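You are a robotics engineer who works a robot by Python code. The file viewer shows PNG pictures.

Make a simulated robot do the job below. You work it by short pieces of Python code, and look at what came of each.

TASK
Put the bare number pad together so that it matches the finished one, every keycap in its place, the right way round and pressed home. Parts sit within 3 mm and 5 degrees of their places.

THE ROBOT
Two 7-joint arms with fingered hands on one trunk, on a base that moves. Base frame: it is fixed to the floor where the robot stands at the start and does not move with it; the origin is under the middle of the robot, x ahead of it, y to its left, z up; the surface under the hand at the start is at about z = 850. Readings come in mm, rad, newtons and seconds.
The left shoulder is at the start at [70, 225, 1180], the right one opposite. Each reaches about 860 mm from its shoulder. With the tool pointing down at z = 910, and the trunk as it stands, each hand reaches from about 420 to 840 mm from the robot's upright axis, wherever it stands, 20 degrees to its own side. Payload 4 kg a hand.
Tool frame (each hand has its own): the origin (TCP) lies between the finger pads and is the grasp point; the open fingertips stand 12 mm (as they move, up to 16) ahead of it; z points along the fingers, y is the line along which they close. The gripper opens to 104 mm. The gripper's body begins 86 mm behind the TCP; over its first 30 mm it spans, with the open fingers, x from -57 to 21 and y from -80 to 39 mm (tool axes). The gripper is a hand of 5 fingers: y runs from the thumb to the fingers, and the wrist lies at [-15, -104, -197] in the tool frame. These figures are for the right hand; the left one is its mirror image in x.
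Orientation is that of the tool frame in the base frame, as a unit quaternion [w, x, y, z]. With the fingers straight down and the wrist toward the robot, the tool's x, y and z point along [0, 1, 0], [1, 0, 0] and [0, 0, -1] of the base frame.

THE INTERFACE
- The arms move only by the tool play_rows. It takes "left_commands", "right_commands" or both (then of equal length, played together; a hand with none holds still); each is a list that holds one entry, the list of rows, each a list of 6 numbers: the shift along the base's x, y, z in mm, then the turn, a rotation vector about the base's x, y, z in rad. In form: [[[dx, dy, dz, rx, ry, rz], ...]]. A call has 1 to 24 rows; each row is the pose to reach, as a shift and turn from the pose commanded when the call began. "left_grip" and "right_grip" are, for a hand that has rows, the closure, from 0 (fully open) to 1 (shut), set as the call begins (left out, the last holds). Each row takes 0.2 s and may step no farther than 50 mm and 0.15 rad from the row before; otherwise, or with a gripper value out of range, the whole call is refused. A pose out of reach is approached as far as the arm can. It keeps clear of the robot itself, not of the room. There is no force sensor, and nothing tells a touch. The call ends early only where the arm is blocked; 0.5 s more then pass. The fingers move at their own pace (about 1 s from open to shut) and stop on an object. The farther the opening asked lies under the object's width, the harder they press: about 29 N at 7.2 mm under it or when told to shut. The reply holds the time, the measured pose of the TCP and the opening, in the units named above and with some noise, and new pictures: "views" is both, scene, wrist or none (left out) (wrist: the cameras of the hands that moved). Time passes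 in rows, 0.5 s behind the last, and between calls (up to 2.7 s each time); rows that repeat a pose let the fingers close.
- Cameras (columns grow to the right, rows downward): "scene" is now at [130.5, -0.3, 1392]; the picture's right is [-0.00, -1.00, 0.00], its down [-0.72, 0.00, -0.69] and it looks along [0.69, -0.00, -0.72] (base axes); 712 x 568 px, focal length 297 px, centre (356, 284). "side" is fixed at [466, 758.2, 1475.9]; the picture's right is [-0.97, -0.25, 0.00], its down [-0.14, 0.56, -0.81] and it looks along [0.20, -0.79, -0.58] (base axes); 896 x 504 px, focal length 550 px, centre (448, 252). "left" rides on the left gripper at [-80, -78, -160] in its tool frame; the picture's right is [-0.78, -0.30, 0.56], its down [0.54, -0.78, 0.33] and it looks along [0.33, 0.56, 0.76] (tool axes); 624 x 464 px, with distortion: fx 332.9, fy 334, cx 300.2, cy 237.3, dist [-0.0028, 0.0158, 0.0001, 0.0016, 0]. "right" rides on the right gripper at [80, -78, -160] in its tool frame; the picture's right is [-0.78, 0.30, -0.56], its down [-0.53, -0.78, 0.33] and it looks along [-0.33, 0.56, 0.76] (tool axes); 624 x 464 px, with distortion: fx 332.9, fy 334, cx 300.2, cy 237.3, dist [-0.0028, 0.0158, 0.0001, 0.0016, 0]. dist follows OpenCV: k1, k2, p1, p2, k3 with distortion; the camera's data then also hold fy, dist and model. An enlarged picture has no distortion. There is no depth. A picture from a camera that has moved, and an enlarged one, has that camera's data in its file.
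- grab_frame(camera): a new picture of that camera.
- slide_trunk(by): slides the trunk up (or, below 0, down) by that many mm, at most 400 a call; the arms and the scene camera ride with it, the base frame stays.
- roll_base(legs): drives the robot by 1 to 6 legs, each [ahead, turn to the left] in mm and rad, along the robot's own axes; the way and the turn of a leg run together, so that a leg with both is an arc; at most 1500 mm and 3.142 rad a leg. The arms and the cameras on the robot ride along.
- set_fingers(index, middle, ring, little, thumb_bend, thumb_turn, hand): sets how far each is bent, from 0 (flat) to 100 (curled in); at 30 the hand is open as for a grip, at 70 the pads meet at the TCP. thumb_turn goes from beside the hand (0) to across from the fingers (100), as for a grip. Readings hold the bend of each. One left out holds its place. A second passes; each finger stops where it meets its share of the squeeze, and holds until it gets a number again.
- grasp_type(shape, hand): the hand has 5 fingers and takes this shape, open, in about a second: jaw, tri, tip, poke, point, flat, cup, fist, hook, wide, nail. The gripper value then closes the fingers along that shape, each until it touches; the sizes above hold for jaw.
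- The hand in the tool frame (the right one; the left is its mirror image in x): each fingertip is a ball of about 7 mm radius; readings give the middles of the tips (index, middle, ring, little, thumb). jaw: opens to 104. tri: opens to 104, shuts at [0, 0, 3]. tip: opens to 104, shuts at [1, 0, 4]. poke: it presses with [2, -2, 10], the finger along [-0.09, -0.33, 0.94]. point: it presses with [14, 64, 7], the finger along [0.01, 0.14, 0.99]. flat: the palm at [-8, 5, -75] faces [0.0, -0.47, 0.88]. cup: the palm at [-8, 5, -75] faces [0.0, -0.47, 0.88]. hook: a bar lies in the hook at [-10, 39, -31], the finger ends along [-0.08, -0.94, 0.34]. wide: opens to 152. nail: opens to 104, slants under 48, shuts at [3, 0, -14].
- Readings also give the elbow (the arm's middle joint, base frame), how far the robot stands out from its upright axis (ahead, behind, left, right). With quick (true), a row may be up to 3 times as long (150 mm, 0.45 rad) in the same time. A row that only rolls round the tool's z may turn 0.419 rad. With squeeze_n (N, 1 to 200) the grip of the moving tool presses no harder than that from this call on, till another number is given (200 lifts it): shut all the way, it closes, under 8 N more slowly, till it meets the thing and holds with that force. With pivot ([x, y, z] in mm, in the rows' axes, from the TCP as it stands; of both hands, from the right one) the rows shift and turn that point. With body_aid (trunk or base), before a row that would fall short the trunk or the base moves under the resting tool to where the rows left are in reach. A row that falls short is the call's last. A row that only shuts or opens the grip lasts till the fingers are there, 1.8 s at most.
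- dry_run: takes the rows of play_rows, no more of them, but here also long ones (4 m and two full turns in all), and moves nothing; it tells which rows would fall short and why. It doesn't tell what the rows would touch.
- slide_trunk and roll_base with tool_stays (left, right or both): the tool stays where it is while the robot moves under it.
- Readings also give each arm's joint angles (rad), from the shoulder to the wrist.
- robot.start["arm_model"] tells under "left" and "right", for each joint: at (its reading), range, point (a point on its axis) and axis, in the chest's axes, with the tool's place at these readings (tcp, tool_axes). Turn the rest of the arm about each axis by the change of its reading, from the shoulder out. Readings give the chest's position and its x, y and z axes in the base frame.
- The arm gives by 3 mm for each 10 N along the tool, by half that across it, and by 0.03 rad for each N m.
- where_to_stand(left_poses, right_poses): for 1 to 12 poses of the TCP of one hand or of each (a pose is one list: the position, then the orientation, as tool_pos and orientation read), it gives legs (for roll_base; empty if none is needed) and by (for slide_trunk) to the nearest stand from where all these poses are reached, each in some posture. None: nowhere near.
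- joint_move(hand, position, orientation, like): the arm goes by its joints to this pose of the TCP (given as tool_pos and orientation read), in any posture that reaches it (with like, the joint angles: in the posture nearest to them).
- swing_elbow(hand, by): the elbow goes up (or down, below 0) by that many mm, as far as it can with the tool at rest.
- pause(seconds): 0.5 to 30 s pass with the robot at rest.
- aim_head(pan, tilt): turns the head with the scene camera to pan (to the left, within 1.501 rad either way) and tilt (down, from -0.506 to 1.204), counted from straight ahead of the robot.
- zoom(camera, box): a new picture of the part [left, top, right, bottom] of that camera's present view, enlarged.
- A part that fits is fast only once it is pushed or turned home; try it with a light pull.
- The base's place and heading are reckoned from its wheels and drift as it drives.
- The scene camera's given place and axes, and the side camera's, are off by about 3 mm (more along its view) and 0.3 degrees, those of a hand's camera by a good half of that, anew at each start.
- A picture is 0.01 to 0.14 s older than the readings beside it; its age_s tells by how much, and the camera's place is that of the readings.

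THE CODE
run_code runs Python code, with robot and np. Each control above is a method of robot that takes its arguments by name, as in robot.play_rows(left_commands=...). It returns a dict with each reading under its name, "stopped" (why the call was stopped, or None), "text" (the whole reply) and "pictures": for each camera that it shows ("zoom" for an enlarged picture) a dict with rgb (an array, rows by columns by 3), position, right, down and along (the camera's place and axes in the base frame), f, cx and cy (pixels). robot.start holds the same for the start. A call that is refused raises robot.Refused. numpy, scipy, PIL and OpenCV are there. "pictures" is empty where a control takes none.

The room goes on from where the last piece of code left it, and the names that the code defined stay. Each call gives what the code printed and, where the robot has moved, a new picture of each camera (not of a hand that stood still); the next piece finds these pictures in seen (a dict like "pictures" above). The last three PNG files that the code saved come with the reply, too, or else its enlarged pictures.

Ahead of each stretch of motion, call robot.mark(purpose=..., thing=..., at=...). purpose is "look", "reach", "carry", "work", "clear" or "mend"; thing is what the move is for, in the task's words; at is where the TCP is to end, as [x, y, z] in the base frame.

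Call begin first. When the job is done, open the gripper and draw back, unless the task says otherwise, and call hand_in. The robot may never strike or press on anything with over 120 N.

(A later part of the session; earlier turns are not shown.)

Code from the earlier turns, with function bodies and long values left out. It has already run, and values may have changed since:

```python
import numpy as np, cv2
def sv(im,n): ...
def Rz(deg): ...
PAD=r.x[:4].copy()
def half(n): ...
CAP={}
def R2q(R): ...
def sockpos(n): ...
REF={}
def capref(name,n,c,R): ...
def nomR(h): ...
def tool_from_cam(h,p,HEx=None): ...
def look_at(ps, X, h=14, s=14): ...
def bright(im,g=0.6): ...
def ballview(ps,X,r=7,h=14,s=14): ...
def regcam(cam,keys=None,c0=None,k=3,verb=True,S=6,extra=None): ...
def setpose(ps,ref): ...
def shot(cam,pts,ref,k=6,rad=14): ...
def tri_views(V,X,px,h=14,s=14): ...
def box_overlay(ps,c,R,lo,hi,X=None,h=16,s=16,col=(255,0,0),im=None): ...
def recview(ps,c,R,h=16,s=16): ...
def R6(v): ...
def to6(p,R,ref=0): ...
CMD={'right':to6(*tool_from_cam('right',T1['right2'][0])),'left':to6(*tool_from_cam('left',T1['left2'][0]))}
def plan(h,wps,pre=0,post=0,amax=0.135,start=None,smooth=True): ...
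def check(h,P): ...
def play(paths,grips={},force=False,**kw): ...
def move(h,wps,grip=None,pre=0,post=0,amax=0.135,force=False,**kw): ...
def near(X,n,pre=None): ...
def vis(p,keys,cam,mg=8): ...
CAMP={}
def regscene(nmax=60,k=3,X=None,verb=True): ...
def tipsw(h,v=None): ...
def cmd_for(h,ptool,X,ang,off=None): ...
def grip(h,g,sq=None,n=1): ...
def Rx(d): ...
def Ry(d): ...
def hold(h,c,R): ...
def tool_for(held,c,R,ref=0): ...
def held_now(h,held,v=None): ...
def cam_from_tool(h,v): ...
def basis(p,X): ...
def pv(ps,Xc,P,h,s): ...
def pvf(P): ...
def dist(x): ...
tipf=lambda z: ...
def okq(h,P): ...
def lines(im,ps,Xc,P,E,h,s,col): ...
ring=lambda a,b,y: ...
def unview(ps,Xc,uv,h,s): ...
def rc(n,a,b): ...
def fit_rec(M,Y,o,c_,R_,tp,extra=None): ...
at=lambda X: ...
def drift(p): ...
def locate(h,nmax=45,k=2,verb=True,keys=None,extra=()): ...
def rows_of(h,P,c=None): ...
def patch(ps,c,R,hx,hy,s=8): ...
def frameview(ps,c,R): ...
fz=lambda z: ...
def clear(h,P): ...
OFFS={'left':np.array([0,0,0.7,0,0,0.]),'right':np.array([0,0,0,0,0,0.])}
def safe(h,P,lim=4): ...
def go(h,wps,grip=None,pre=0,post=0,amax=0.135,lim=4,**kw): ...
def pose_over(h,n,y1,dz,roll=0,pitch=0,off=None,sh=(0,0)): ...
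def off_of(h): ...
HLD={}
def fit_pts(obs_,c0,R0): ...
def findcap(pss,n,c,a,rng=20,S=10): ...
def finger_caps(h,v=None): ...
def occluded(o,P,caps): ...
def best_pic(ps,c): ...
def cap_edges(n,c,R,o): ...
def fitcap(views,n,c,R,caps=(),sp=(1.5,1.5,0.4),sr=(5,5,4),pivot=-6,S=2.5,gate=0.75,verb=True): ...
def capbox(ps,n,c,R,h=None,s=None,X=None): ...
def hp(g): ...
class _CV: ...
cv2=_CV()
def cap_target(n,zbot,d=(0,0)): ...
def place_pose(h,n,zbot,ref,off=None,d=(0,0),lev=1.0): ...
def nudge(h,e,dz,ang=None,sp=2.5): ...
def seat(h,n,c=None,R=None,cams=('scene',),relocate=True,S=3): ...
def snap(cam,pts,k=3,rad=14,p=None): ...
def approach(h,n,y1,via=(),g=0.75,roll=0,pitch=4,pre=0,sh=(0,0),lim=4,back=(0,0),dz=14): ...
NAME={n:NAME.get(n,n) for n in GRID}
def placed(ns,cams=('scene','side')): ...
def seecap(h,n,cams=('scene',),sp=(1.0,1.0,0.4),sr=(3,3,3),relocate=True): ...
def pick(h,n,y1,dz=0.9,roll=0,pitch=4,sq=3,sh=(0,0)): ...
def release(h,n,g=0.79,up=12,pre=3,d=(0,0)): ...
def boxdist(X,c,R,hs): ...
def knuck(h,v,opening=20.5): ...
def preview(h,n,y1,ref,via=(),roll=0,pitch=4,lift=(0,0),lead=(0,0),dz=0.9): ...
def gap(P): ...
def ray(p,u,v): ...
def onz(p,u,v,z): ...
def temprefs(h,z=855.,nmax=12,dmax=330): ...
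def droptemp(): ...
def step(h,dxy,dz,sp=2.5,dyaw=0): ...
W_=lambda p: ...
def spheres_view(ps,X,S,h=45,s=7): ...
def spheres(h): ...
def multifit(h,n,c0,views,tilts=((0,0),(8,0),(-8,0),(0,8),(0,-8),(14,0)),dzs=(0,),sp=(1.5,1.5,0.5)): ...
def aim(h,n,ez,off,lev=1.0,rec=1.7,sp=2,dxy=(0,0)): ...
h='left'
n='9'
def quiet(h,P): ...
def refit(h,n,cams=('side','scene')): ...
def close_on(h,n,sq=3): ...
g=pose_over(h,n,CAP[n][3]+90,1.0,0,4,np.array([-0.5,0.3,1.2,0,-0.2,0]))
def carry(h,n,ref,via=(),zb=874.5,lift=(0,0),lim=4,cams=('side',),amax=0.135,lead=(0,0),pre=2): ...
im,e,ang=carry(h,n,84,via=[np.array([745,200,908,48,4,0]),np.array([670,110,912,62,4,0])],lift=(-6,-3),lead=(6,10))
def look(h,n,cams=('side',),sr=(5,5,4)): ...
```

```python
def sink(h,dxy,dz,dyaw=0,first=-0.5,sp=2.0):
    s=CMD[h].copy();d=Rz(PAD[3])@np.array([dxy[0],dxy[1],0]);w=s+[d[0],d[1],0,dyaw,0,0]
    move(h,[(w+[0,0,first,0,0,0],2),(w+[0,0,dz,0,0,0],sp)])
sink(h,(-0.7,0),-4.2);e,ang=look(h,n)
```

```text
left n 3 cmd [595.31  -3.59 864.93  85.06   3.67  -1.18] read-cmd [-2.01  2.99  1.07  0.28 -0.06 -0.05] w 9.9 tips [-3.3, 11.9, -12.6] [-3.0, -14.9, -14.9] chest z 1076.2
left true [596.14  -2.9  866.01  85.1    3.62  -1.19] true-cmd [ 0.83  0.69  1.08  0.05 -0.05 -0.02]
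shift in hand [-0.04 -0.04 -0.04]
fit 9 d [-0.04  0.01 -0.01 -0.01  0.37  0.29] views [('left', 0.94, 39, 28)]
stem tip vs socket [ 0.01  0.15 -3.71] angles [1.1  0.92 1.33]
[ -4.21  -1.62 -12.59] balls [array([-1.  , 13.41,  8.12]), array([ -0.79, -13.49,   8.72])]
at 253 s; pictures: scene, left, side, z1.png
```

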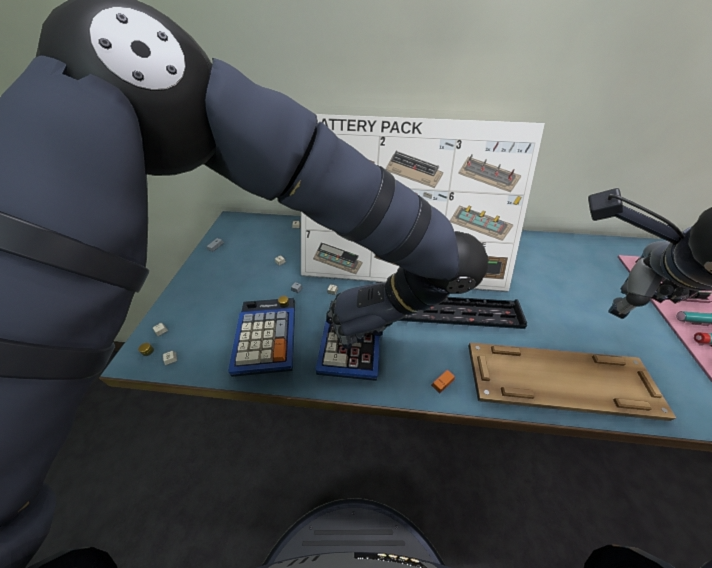

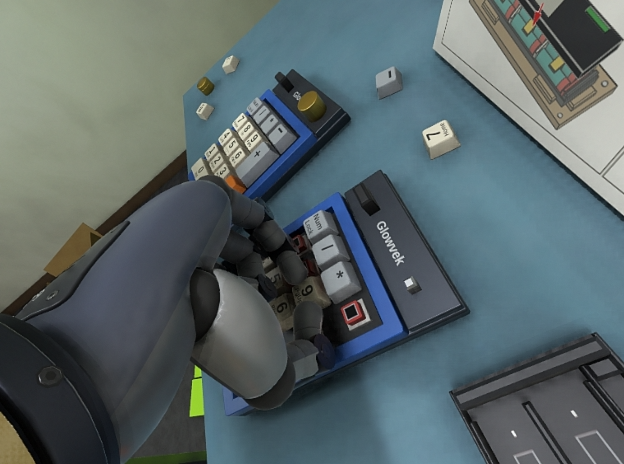

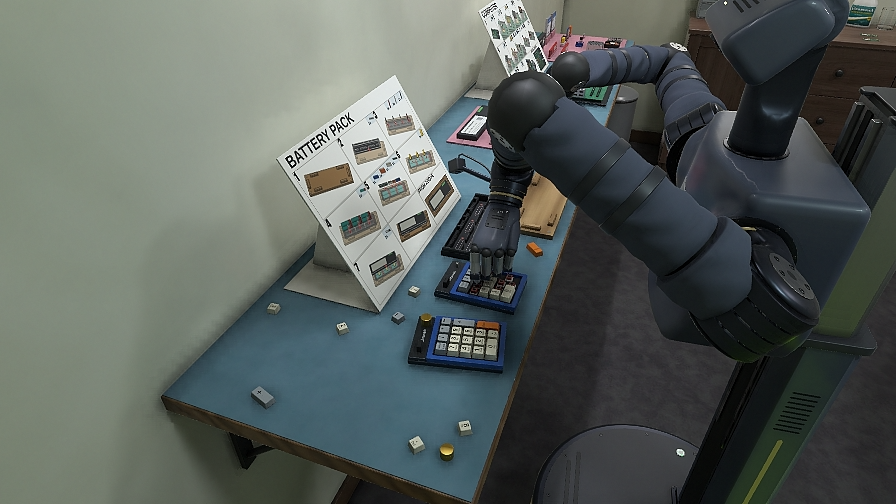

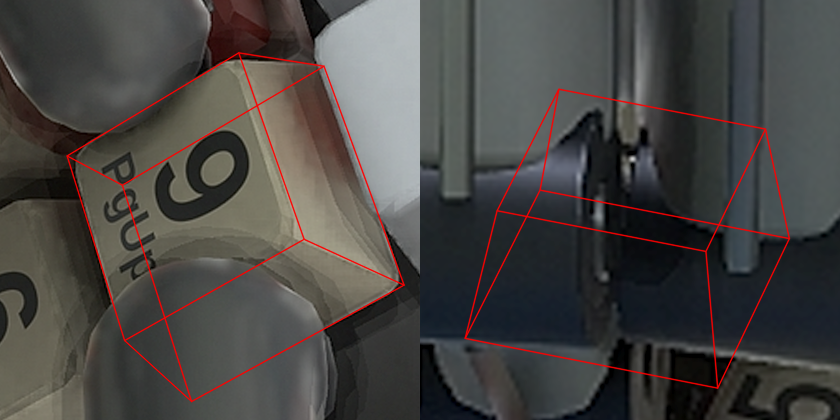

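```python
h='left';release(h,'9');n='7';y1=CAP[n][3]-90;s=CMD[h].copy()
via=[s+[10,4,22,-2,0,0],np.array([690,38,895,75,4,0])]
g,w2,P2=preview(h,n,y1,-96,via=[np.array([685,45,900,50,4,0]),np.array([640,45,905,-20,4,0])],lift=(-6,0),lead=(4,0));print(clear(h,P2),quiet(h,np.vstack([plan(h,[(v,40) for v in via]+[(g,20)]),P2])))
im=approach(h,n,y1,via=via);sv(im,'z1.png');sv(placed('9',('scene','side')),'z2.png')
```

```text
left n 5 cmd [595.31  -3.59 876.93  85.06   3.67  -1.18] read-cmd [-2.11  2.39  1.57  0.28 -0.06 -0.05] w 22.5 tips [-1.2, 19.0, -14.1] [-3.5, -18.7, -15.1] chest z 1076.2
{'poster': (25, 'dip', 0), 'wall': (160, 'cam', 0), 'table': (-15, 'tknuck', 0)} ok
left n 7 cmd [707.15  45.98 857.91  73.6    4.     0.1 ] read-cmd [-0.95  1.22  1.09  0.53 -0.18 -0.15] w 25.0 tips [-1.8, 20.0, -12.7] [-1.9, -21.6, -15.3] chest z 1076.4
left true [708.86  47.13 857.3   73.94   3.85  -0.06] true-cmd [ 1.71  1.14 -0.61  0.34 -0.15 -0.16]
fit 7 d [-0.07 -0.01 -0.   -0.01  0.01 -0.02] views [('left', 0.96, 52, 48)]
balls [array([  0.03, -22.75,  12.36]), array([-0.32, 18.93, 12.16])]
fit 9 d [ 0.09 -0.09 -0.11 -0.21 -0.02  0.46] views [('scene', 0.9, 41, 35), ('side', 0.89, 68, 50)]
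  seat 9 [ 0.09 -0.06] z 876.49 ang [-0.21 -0.02  0.46]
at 257 s; pictures: scene, left, side, z1.png, z2.png
```

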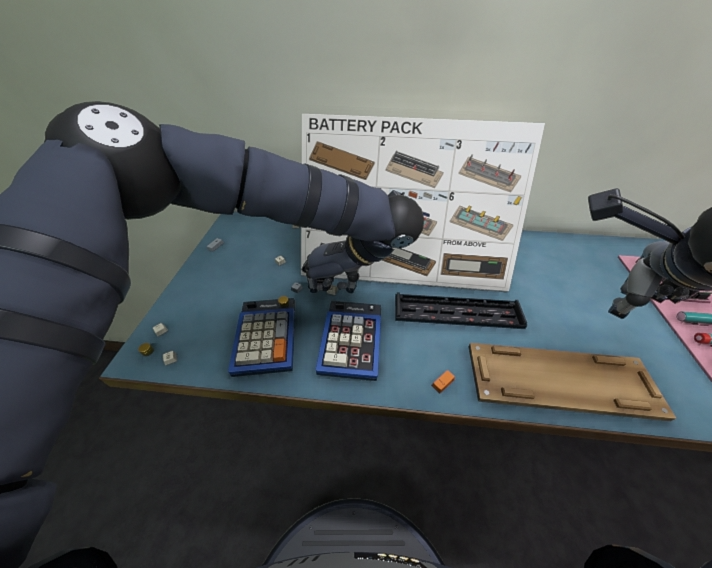

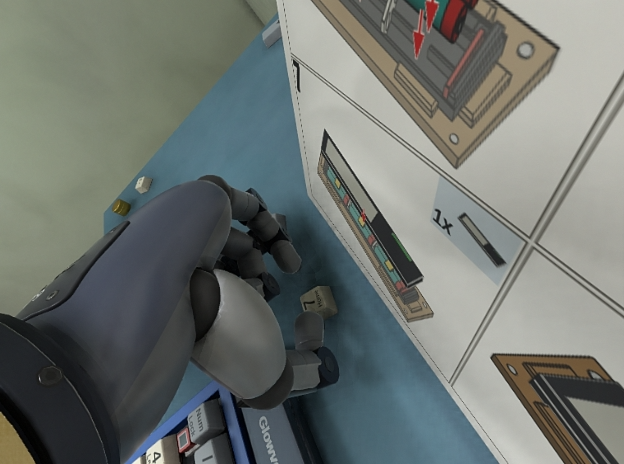

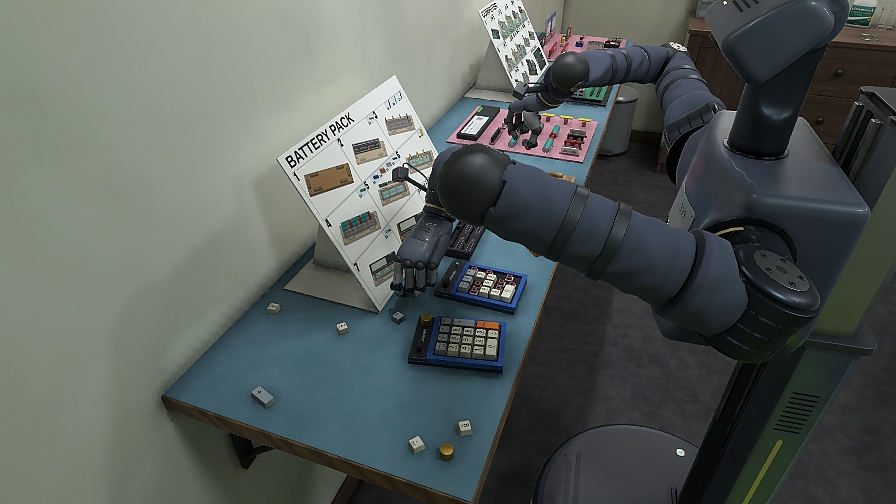

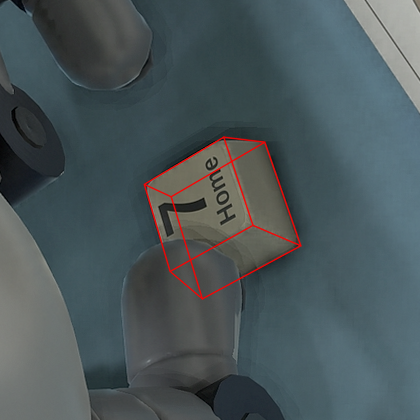

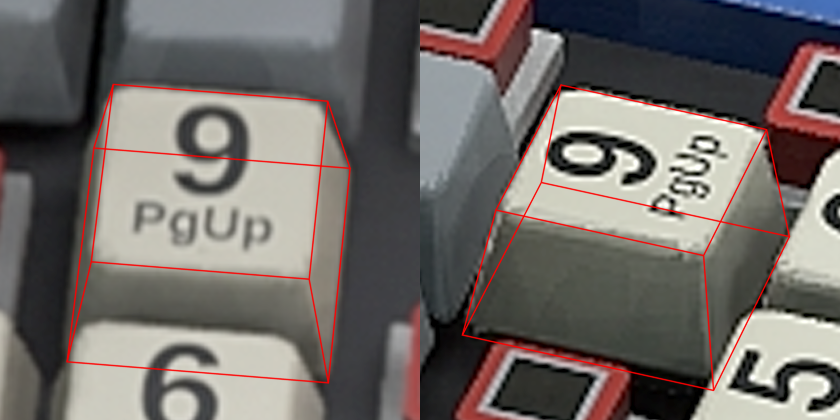

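```python
capref('K9','9',cap_target('9',865.5),Rz(PAD[3]))
def pick(h,n,y1,dz=1.4,roll=0,pitch=4,sq=3,sh=(0,0),mean=(0,0.5,0.9)):
    off=off_of(h).copy();off[:3]=0.5*(off[:3]+mean);off[2]+=0.3
    g=pose_over(h,n,y1,dz,roll,pitch,off,sh);move(h,[(g+[0,0,3.5,0,0,0],6),(g,3.5)])
    return close_on(h,n,sq)
sv(pick(h,n,y1),'z1.png')
```

```text
left n 3 cmd [706.5   45.76 845.86  73.26   4.15   0.16] read-cmd [-0.7   2.44  1.04  0.51 -0.33 -0.08] w 25.0 tips [-1.8, 20.0, -12.7] [-1.9, -21.6, -15.3] chest z 1076.4
left n 1 cmd [706.5   45.76 845.86  73.26   4.15   0.16] read-cmd [-0.8   2.24  1.64  0.52 -0.32 -0.19] w 9.7 tips [-3.5, 11.9, -12.8] [-3.3, -15.3, -14.7] chest z 1076.5
left true [707.29  46.53 846.69  73.45   3.84   0.01] true-cmd [ 0.79  0.77  0.83  0.19 -0.3  -0.15]
fit 7 d [-0.15 -0.51  0.01 -0.    0.13 -1.45] views [('left', 0.9, 39, 37)]
balls [array([ -0.02, -13.12,   1.29]), array([-0.44, 14.15,  1.37])]
held [ -3.19  -1.27 -12.39]
at 259 s; pictures: scene, left, side, z1.png
```

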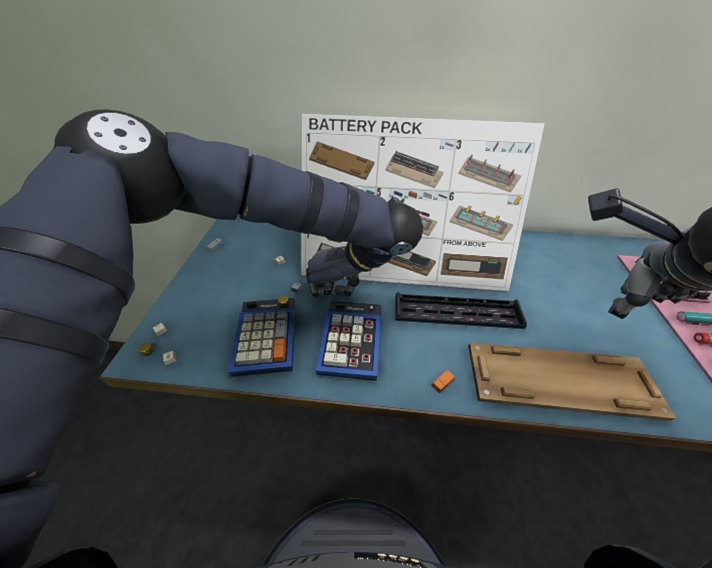

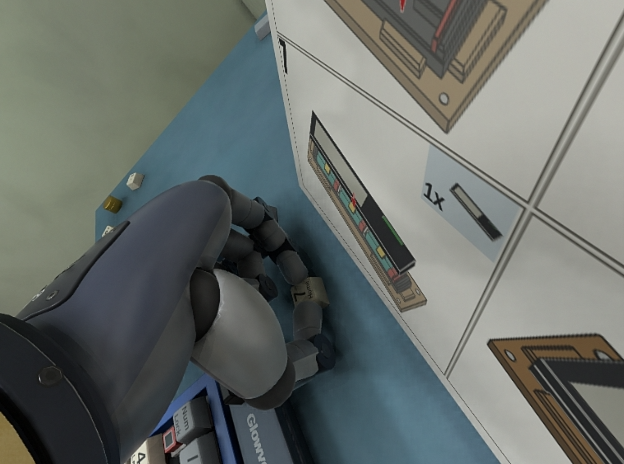

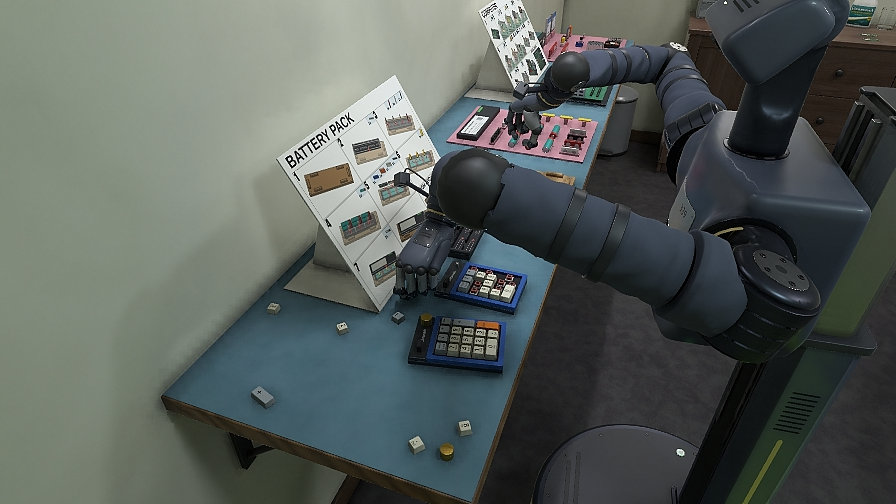

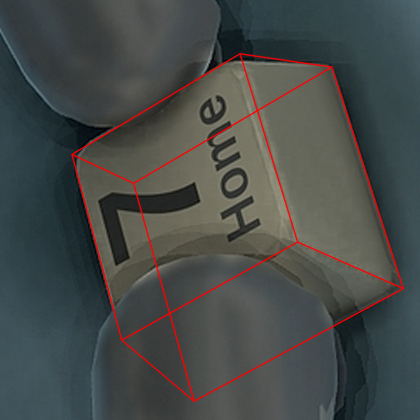

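```python
OFFS['left']=np.array([0.3,0.7,0.6,0,0,-0.1])
im,e,ang=carry(h,n,-96,via=[np.array([685,45,900,55,4,0]),np.array([640,42,903,-20,4,0])],lift=(-6,0),lead=(4,0),cams=('scene',),amax=0.145);sv(im,'z1.png')
```

```text
left n 32 cmd [606.44  29.17 872.63 -94.8    3.84   0.25] read-cmd [-1.44  1.33  1.37  0.22  0.29 -0.31] w 9.7 tips [-3.5, 11.9, -12.8] [-2.6, -14.8, -13.9] chest z 1077.8
left true [606.34  28.99 873.42 -94.74   4.01   0.07] true-cmd [-0.1  -0.18  0.79  0.06  0.16 -0.18]
shift in hand [-0.08  0.47 -0.6 ]
fit 7 d [ 0.05 -0.06 -0.08 -0.42 -0.05 -0.17] views [('left', 0.95, 39, 37), ('scene', 0.91, 43, 35)]
stem tip vs socket [-0.08 -0.91  2.74] angles [-2.43 -1.28 -0.73]
[ -3.21  -1.76 -11.74] balls [array([ -0.3 , -14.  ,  15.74]), array([-0.03, 12.73, 14.97])]
at 266 s; pictures: scene, left, side, z1.png
```

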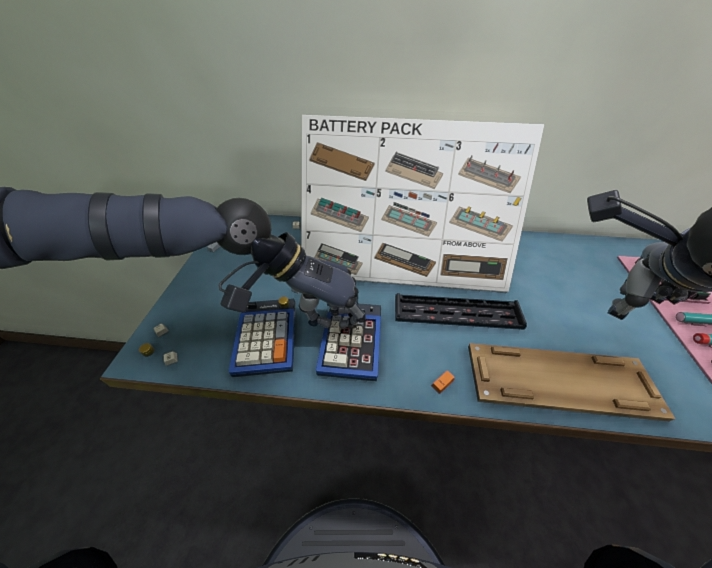

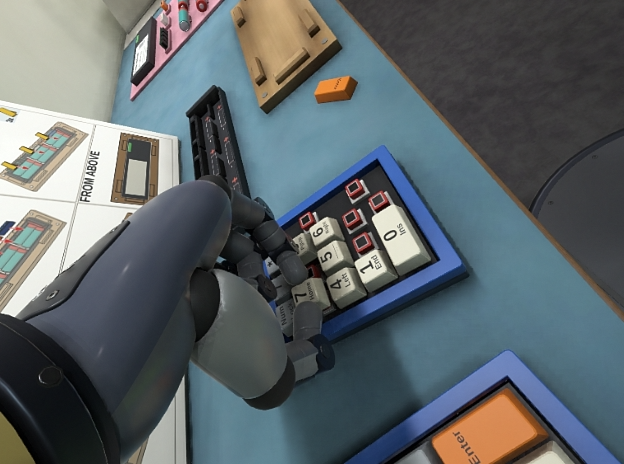

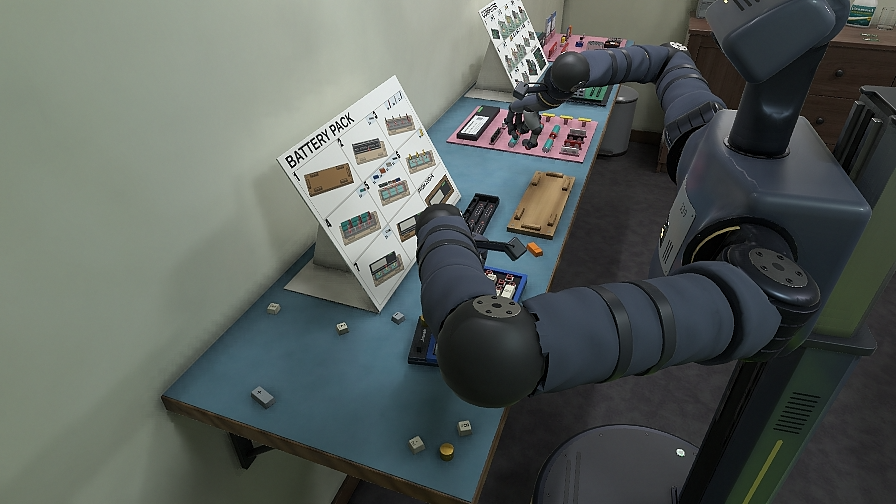

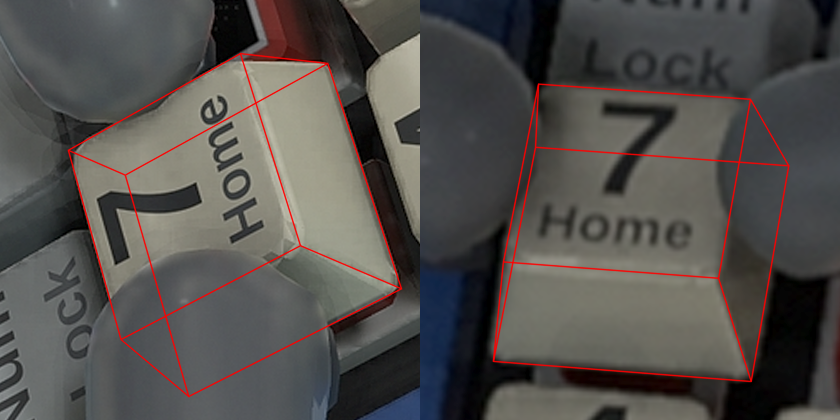

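```python
step(h,(0,0.25),-3.8,1.9);e,ang=look(h,n,('scene',))
```

```text
left n 3 cmd [606.47  29.42 868.83 -94.8    3.84   0.25] read-cmd [-0.27  1.68  1.97  0.21  0.17 -0.2 ] w 9.7 tips [-3.5, 11.9, -12.8] [-2.6, -14.8, -13.9] chest z 1077.8
left true [606.92  29.65 870.08 -94.76   4.     0.08] true-cmd [ 0.45  0.23  1.25  0.04  0.16 -0.17]
shift in hand [ 0.05 -0.07 -0.15]
fit 7 d [ 0.01 -0.02 -0.03 -0.13  0.03 -0.09] views [('left', 0.96, 39, 33), ('scene', 0.9, 43, 39)]
stem tip vs socket [ 0.48 -0.36 -0.77] angles [-2.85 -1.26 -1.02]
[ -3.14  -1.69 -11.56] balls [array([  0.2 , -13.28,  12.4 ]), array([ 0.48, 13.44, 11.63])]
at 267 s; pictures: scene, left, side, z1.png
```

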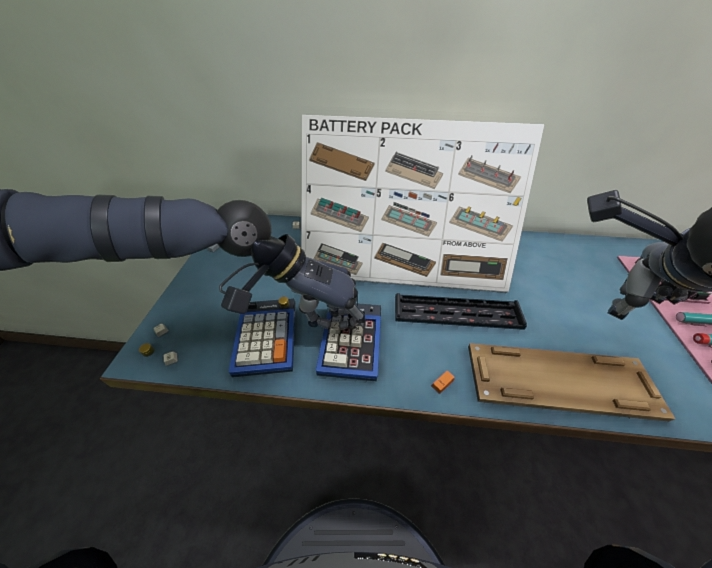

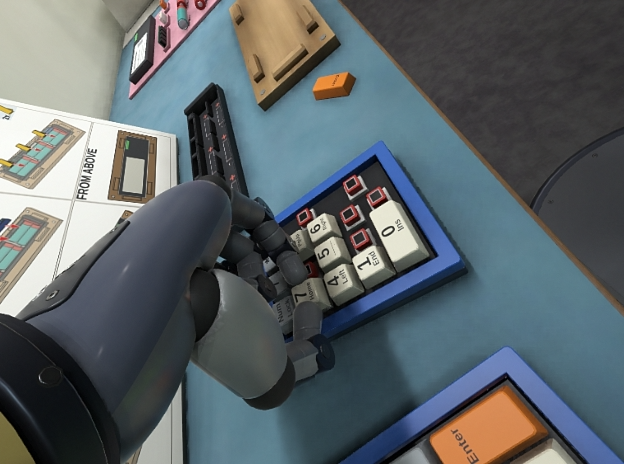

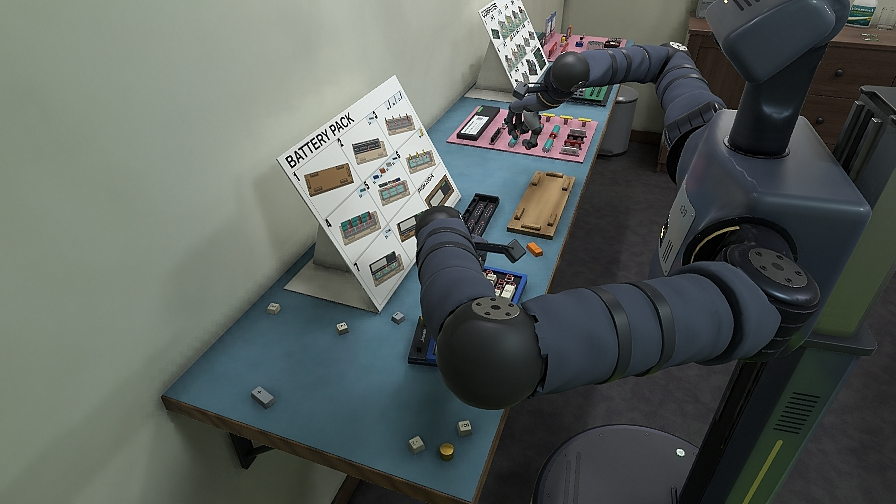

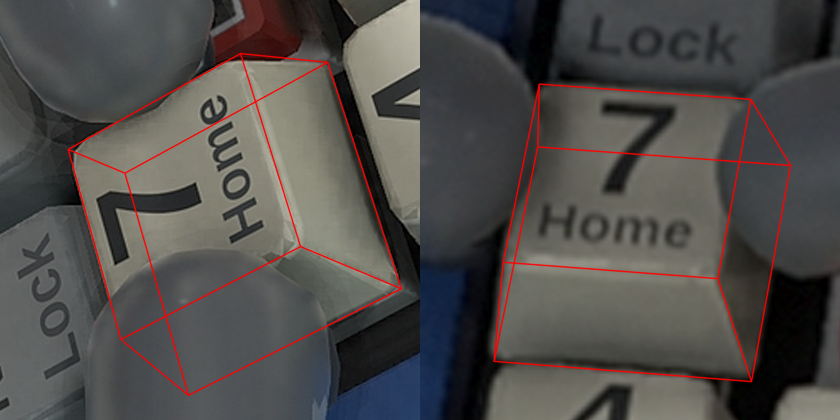

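```python
step(h,(-0.3,0.05),-3.2,1.7);e,ang=look(h,n,('scene',))
n2='.';y2=CAP[n2][3];s=CMD[h]+[0,0,12,0,0,0]
via=[s+[0,20,28,-4,0,0],np.array([612,300,905,-128,4,0])]
g,w2,P2=preview(h,n2,y2,-6,via=[np.array([605,300,905,-118,4,0]),np.array([570,120,912,-45,4,0])],lead=(0,10))
P=plan(h,[(v,40) for v in via]+[(g+[0,0,30,0,0,0],40),(g,15)],start=s);print(clear(h,P2),quiet(h,np.vstack([P,P2])));print(knuck(h,g).round())
```

```text
left n 2 cmd [606.18  29.5  865.63 -94.8    3.84   0.25] read-cmd [-0.68  1.2   3.77  0.33  0.28 -0.2 ] w 9.7 tips [-3.5, 11.9, -12.8] [-2.8, -14.7, -14.3] chest z 1077.9
left true [605.98  30.11 867.69 -94.72   4.01   0.1 ] true-cmd [-0.19  0.61  2.06  0.08  0.17 -0.14]
shift in hand [0.56 0.   0.26]
fit 7 d [-0.02 -0.    0.01  0.01  0.19 -0.18] views [('left', 0.95, 35, 27), ('scene', 0.89, 30, 24)]
stem tip vs socket [-0.1   0.05 -2.89] angles [-2.62 -0.5  -1.75]
[ -2.59  -1.66 -11.84] balls [array([ -0.78, -12.92,  10.01]), array([-0.72, 13.73,  9.64])]
{'poster': (144, 'pip', 25), 'wall': (247, 'wrist', 0), 'table': (-15, 'tknuck', 0)}  19: joint 4 at its end (1 is at the shoulder); short by 37.0 mm and 0.227 
[[600. 325. 860.]
 [629. 355. 860.]
 [589. 314. 868.]
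 [642. 369. 866.]]
at 268 s; pictures: scene, side, z1.png
```

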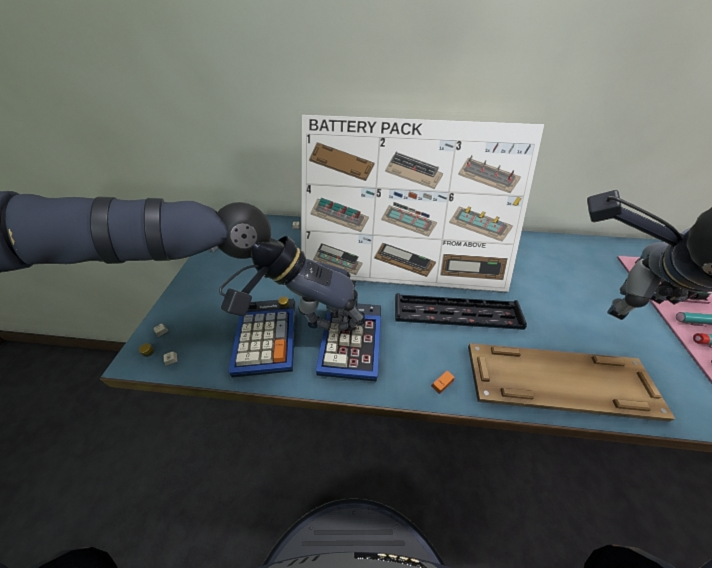

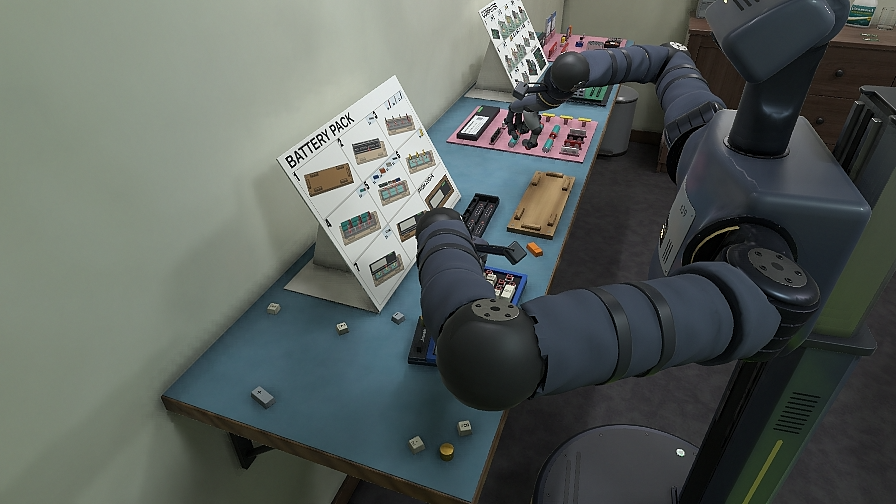

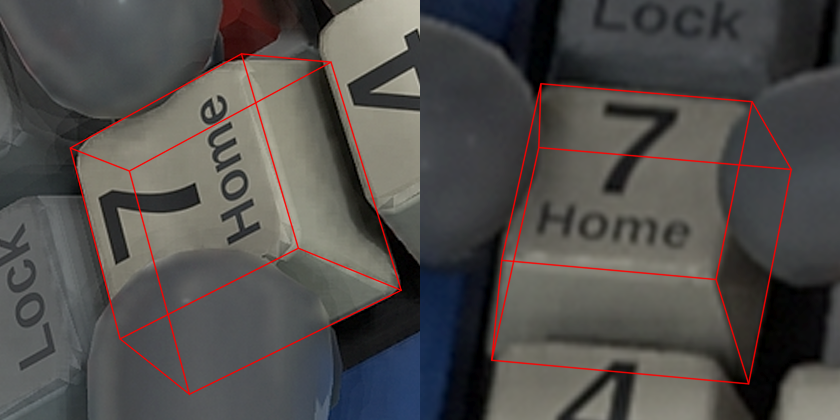

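```python
for nm_,vv in (('A',[np.array([620,300,905,-122,4,0]),np.array([615,110,912,-70,4,0])]),('B',[np.array([615,300,905,-126,4,0]),np.array([580,40,905,-65,4,0])]),('C',[np.array([625,300,905,-126,4,0]),np.array([640,110,905,-55,4,0]),np.array([570,10,900,-18,4,0])])):
    g,w2,P2=preview(h,n2,y2,-6,via=vv,lead=(2,3));PP_=np.vstack([P,P2]);t=quiet(h,PP_);print(nm_,len(P2),t,w2)
    if t!='ok': idx=np.unique(np.round(np.linspace(0,len(PP_)-1,24)).astype(int));print(PP_[idx[int(t.split(':')[0])-1]].round())
```

```text
A 24 ok [545.99   3.19 872.85  -6.08   4.    -0.  ]
B 24 ok [545.99   3.19 872.85  -6.08   4.    -0.  ]
C 25 ok [545.99   3.19 872.85  -6.08   4.    -0.  ]
at 268 s; pictures: scene, side
```

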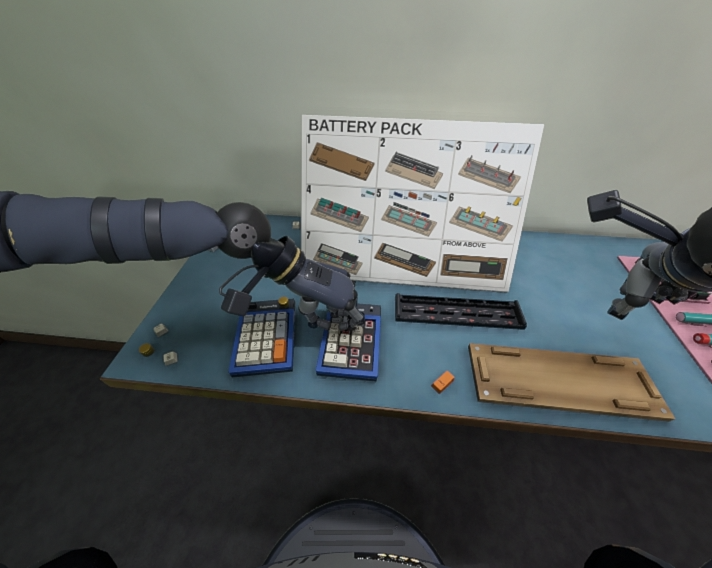

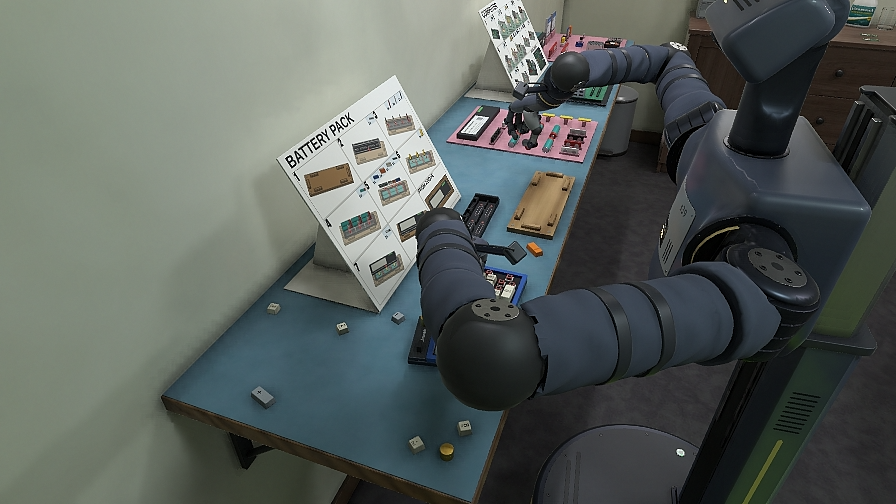

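```python
release(h,'7');n='.';y1=y2
im=approach(h,n,y1,via=via);sv(im,'z1.png');sv(placed('7',('scene',)),'z2.png')
```

```text
left n 5 cmd [606.18  29.5  877.63 -94.8    3.84   0.25] read-cmd [-2.18  1.1   0.97  0.21  0.17 -0.2 ] w 22.1 tips [-0.7, 19.1, -12.8] [-1.5, -18.8, -14.8] chest z 1077.8
left n 12 cmd [ 614.59  337.56  858.43 -134.07    4.      0.1 ] read-cmd [-1.19  1.94  2.17  0.39 -0.   -0.22] w 24.6 tips [-2.0, 19.9, -12.5] [-1.9, -21.7, -14.4] chest z 1076.2
left true [ 615.6   338.04  859.91 -133.94    3.9    -0.18] true-cmd [ 1.01  0.48  1.48  0.13 -0.1  -0.28]
fit . d [ 0.08  0.02 -0.    0.02 -0.01 -0.02] views [('left', 0.94, 56, 53)]
balls [array([21.36,  1.75, 14.66]), array([-20.27,   1.76,  13.73])]
fit 7 d [-0.04  0.08 -0.2  -0.24  0.03 -0.01] views [('scene', 0.88, 38, 35)]
  seat 7 [-0.03  0.12] z 876.4 ang [-0.24  0.03 -0.01]
at 273 s; pictures: scene, left, side, z1.png, z2.png
```

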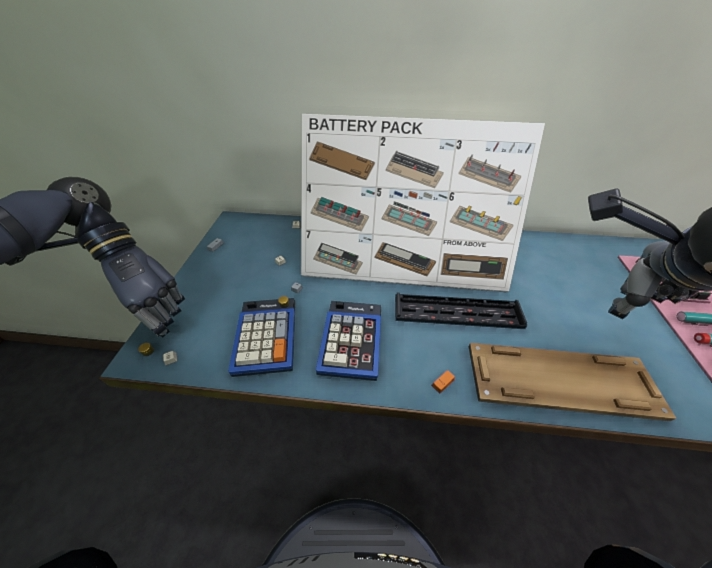

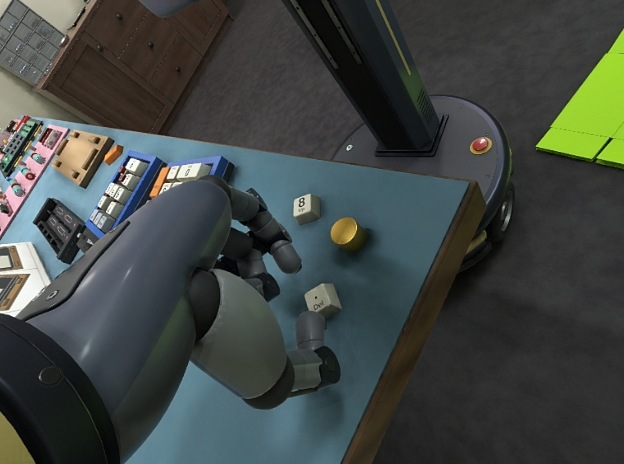

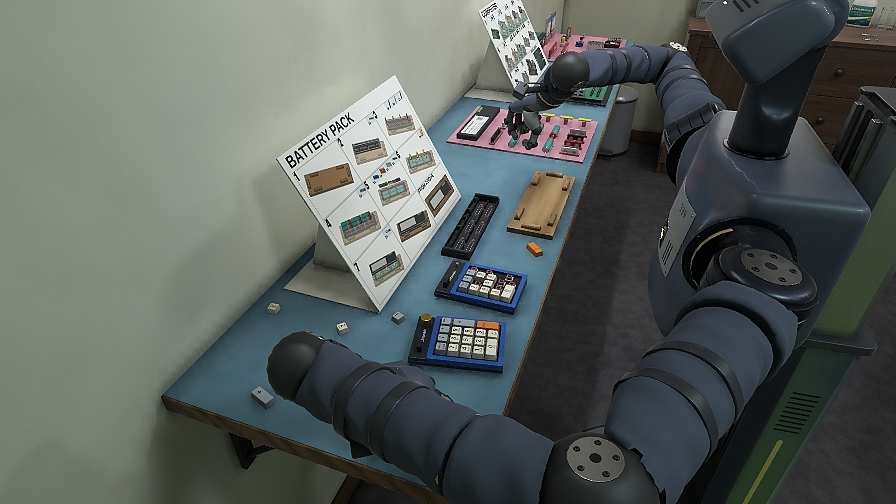

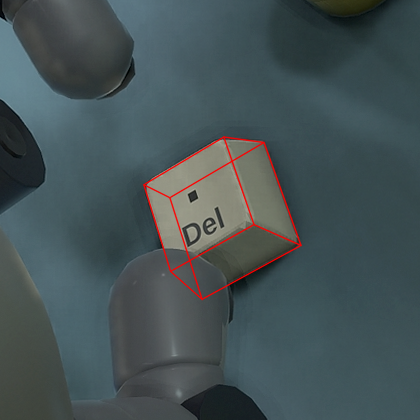

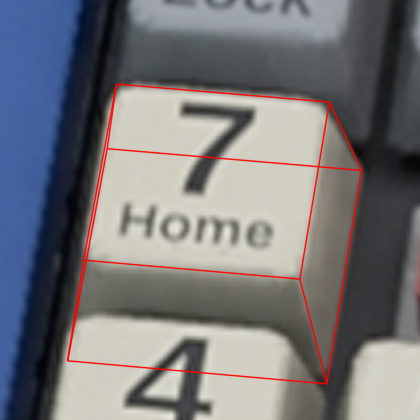

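```python
capref('K7','7',cap_target('7',865.5),Rz(PAD[3]))
KN=np.array([573.3,344,862.]);KV=dict(left=shot('left',[KN-[0,0,6]],CAMP['left'][0],6,16),scene=shot('scene',[KN-[0,0,6]],CAMP['scene'][0],6,16))
kf=np.array([662.24,129.2,879]);FV=dict(scene=shot('scene',[kf-[0,0,6]],CAMP['scene'][0],6,16),side=shot('side',[kf-[0,0,6]],CAMP['side'][0],6,16))
sh_=np.array([649.3,-31,873.]);SV=dict(scene=shot('scene',[sh_],CAMP['scene'][0],6,16),side=shot('side',[sh_],CAMP['side'][0],6,16))
def cyl(ps,top,r=8.7,hh=14,h=16,s=13):
    X=top-[0,0,hh/2];im,Rv=look_at(ps,X,h,s);im=bright(im);o=ps[0]['position'];a=np.linspace(0,2*np.pi,60)
    for z in (0,-hh):
        Pw=top+np.c_[r*np.cos(a),r*np.sin(a),a*0+z];d=Pw-o;t=((X-o)@Rv[:,2])/(d@Rv[:,2]);Y=o+d*t[:,None]-X
        cv2.polylines(im,[(np.stack([(h-Y@Rv[:,1])*s-.5,(h-Y@Rv[:,0])*s-.5],1)*16).astype(np.int32)],True,(255,0,0),1,cv2.LINE_AA,4)
    return im
sv(np.vstack([np.hstack([cyl(KV['left'],KN),cyl(KV['scene'],KN),bright(look_at(SV['scene'],sh_-[0,0,3],16,13)[0])]),np.hstack([cyl(FV['scene'],kf),cyl(FV['side'],kf),bright(look_at(SV['side'],sh_-[0,0,3],16,13)[0])])]),'z2.png')
sv(pick(h,n,y1),'z1.png')
```

```text
left n 3 cmd [ 614.39  337.77  844.94 -134.2     4.1     0.28] read-cmd [-3.29  0.23  2.56  0.46  0.13 -0.06] w 24.6 tips [-2.0, 19.9, -12.5] [-1.9, -21.7, -14.4] chest z 1076.2
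left n 1 cmd [ 614.39  337.77  844.94 -134.2     4.1     0.28] read-cmd [-2.89  0.03  2.56  0.47  0.28 -0.13] w 10.4 tips [-3.0, 11.7, -13.1] [-2.8, -15.5, -15.3] chest z 1076.2
left true [ 614.54  337.53  846.73 -133.98    4.25    0.22] true-cmd [ 0.15 -0.24  1.78  0.22  0.14 -0.06]
fit . d [ 0.92  0.11  0.    0.16 -0.07 -0.15] views [('left', 0.76, 39, 30)]
balls [array([13.25,  0.17,  1.55]), array([-14.04,   0.25,   1.76])]
held [ -3.12  -1.63 -12.52]
at 275 s; pictures: scene, left, side, z2.png, z1.png
```

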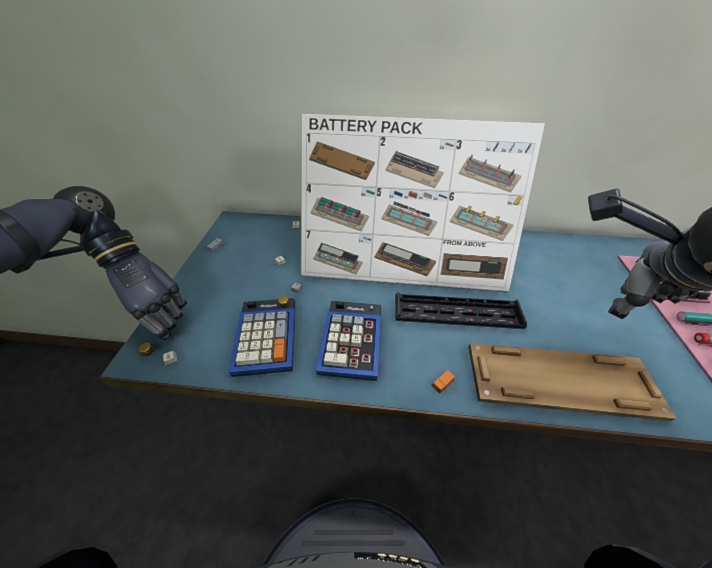

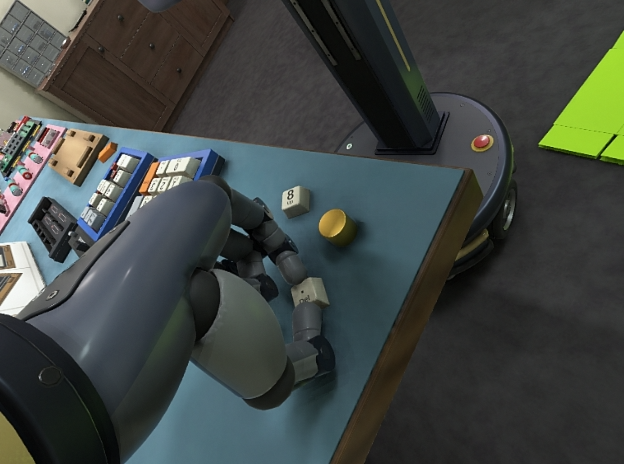

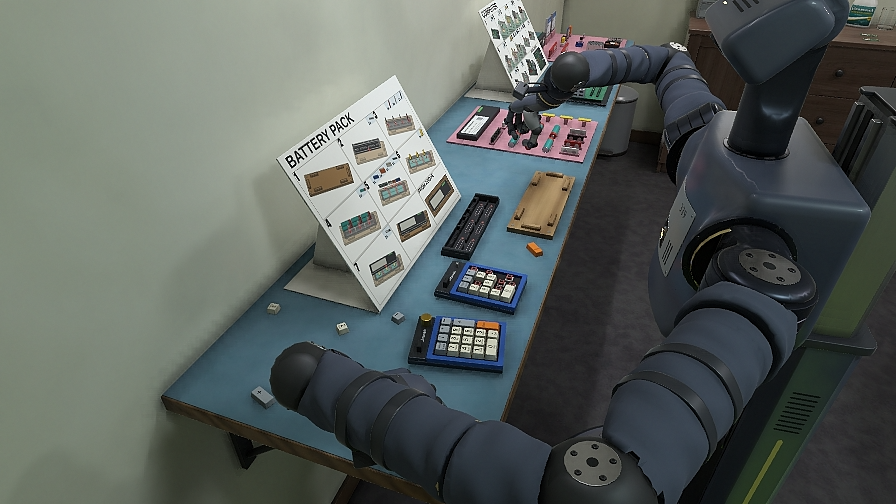

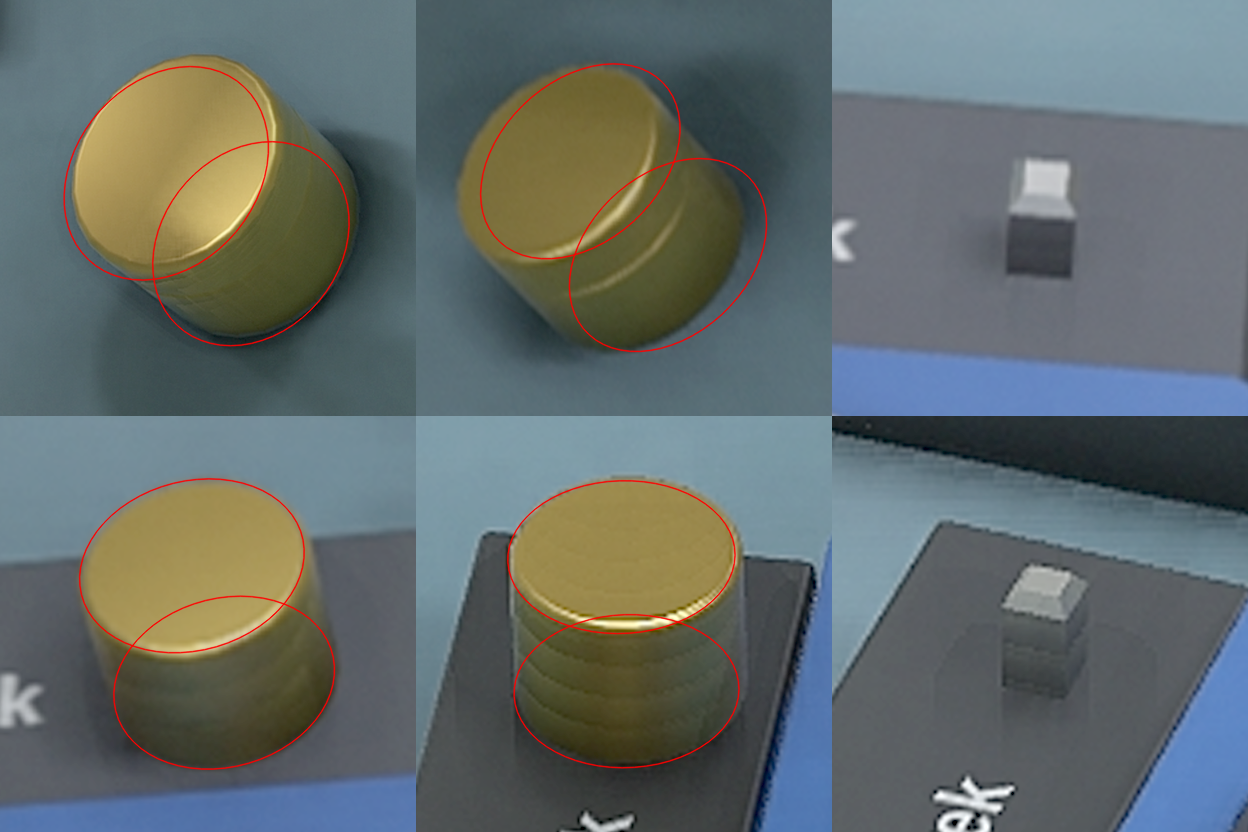

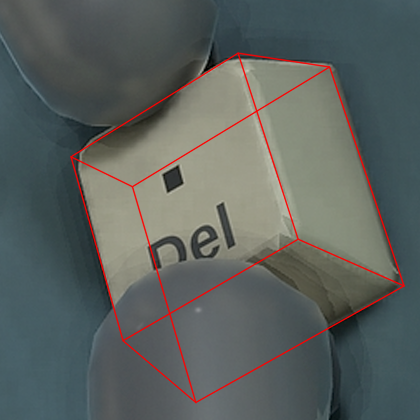

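```python
OFFS['left']=np.array([0.5,0.4,0.6,0,0,-0.1])
im,e,ang=carry(h,n,-6,via=[np.array([620,300,905,-122,4,0]),np.array([615,110,912,-70,4,0])],lead=(2,3),cams=('side',),amax=0.145);sv(im,'z1.png')
```

```text
left n 26 cmd [545.34   2.94 872.54  -5.84   4.18   0.16] read-cmd [-1.94  3.16  1.76  0.24 -0.2  -0.21] w 9.1 tips [-5.1, 11.3, -13.3] [-2.9, -15.5, -14.3] chest z 1076.8
left true [545.33   4.01 872.77  -5.86   4.04  -0.03] true-cmd [-0.01  1.07  0.24 -0.02 -0.14 -0.19]
shift in hand [-1.04 -0.83 -0.17]
fit . d [-0.    0.02 -0.04 -0.    0.02 -0.24] views [('left', 0.78, 43, 21)]
stem tip vs socket [-1.62 -0.2   2.66] angles [-0.08  0.11 -0.28]
[ -3.92  -2.68 -12.39] balls [array([12.29, -1.3 , 15.56]), array([-14.52,   0.79,  14.67])]
at 281 s; pictures: scene, left, side, z1.png
```

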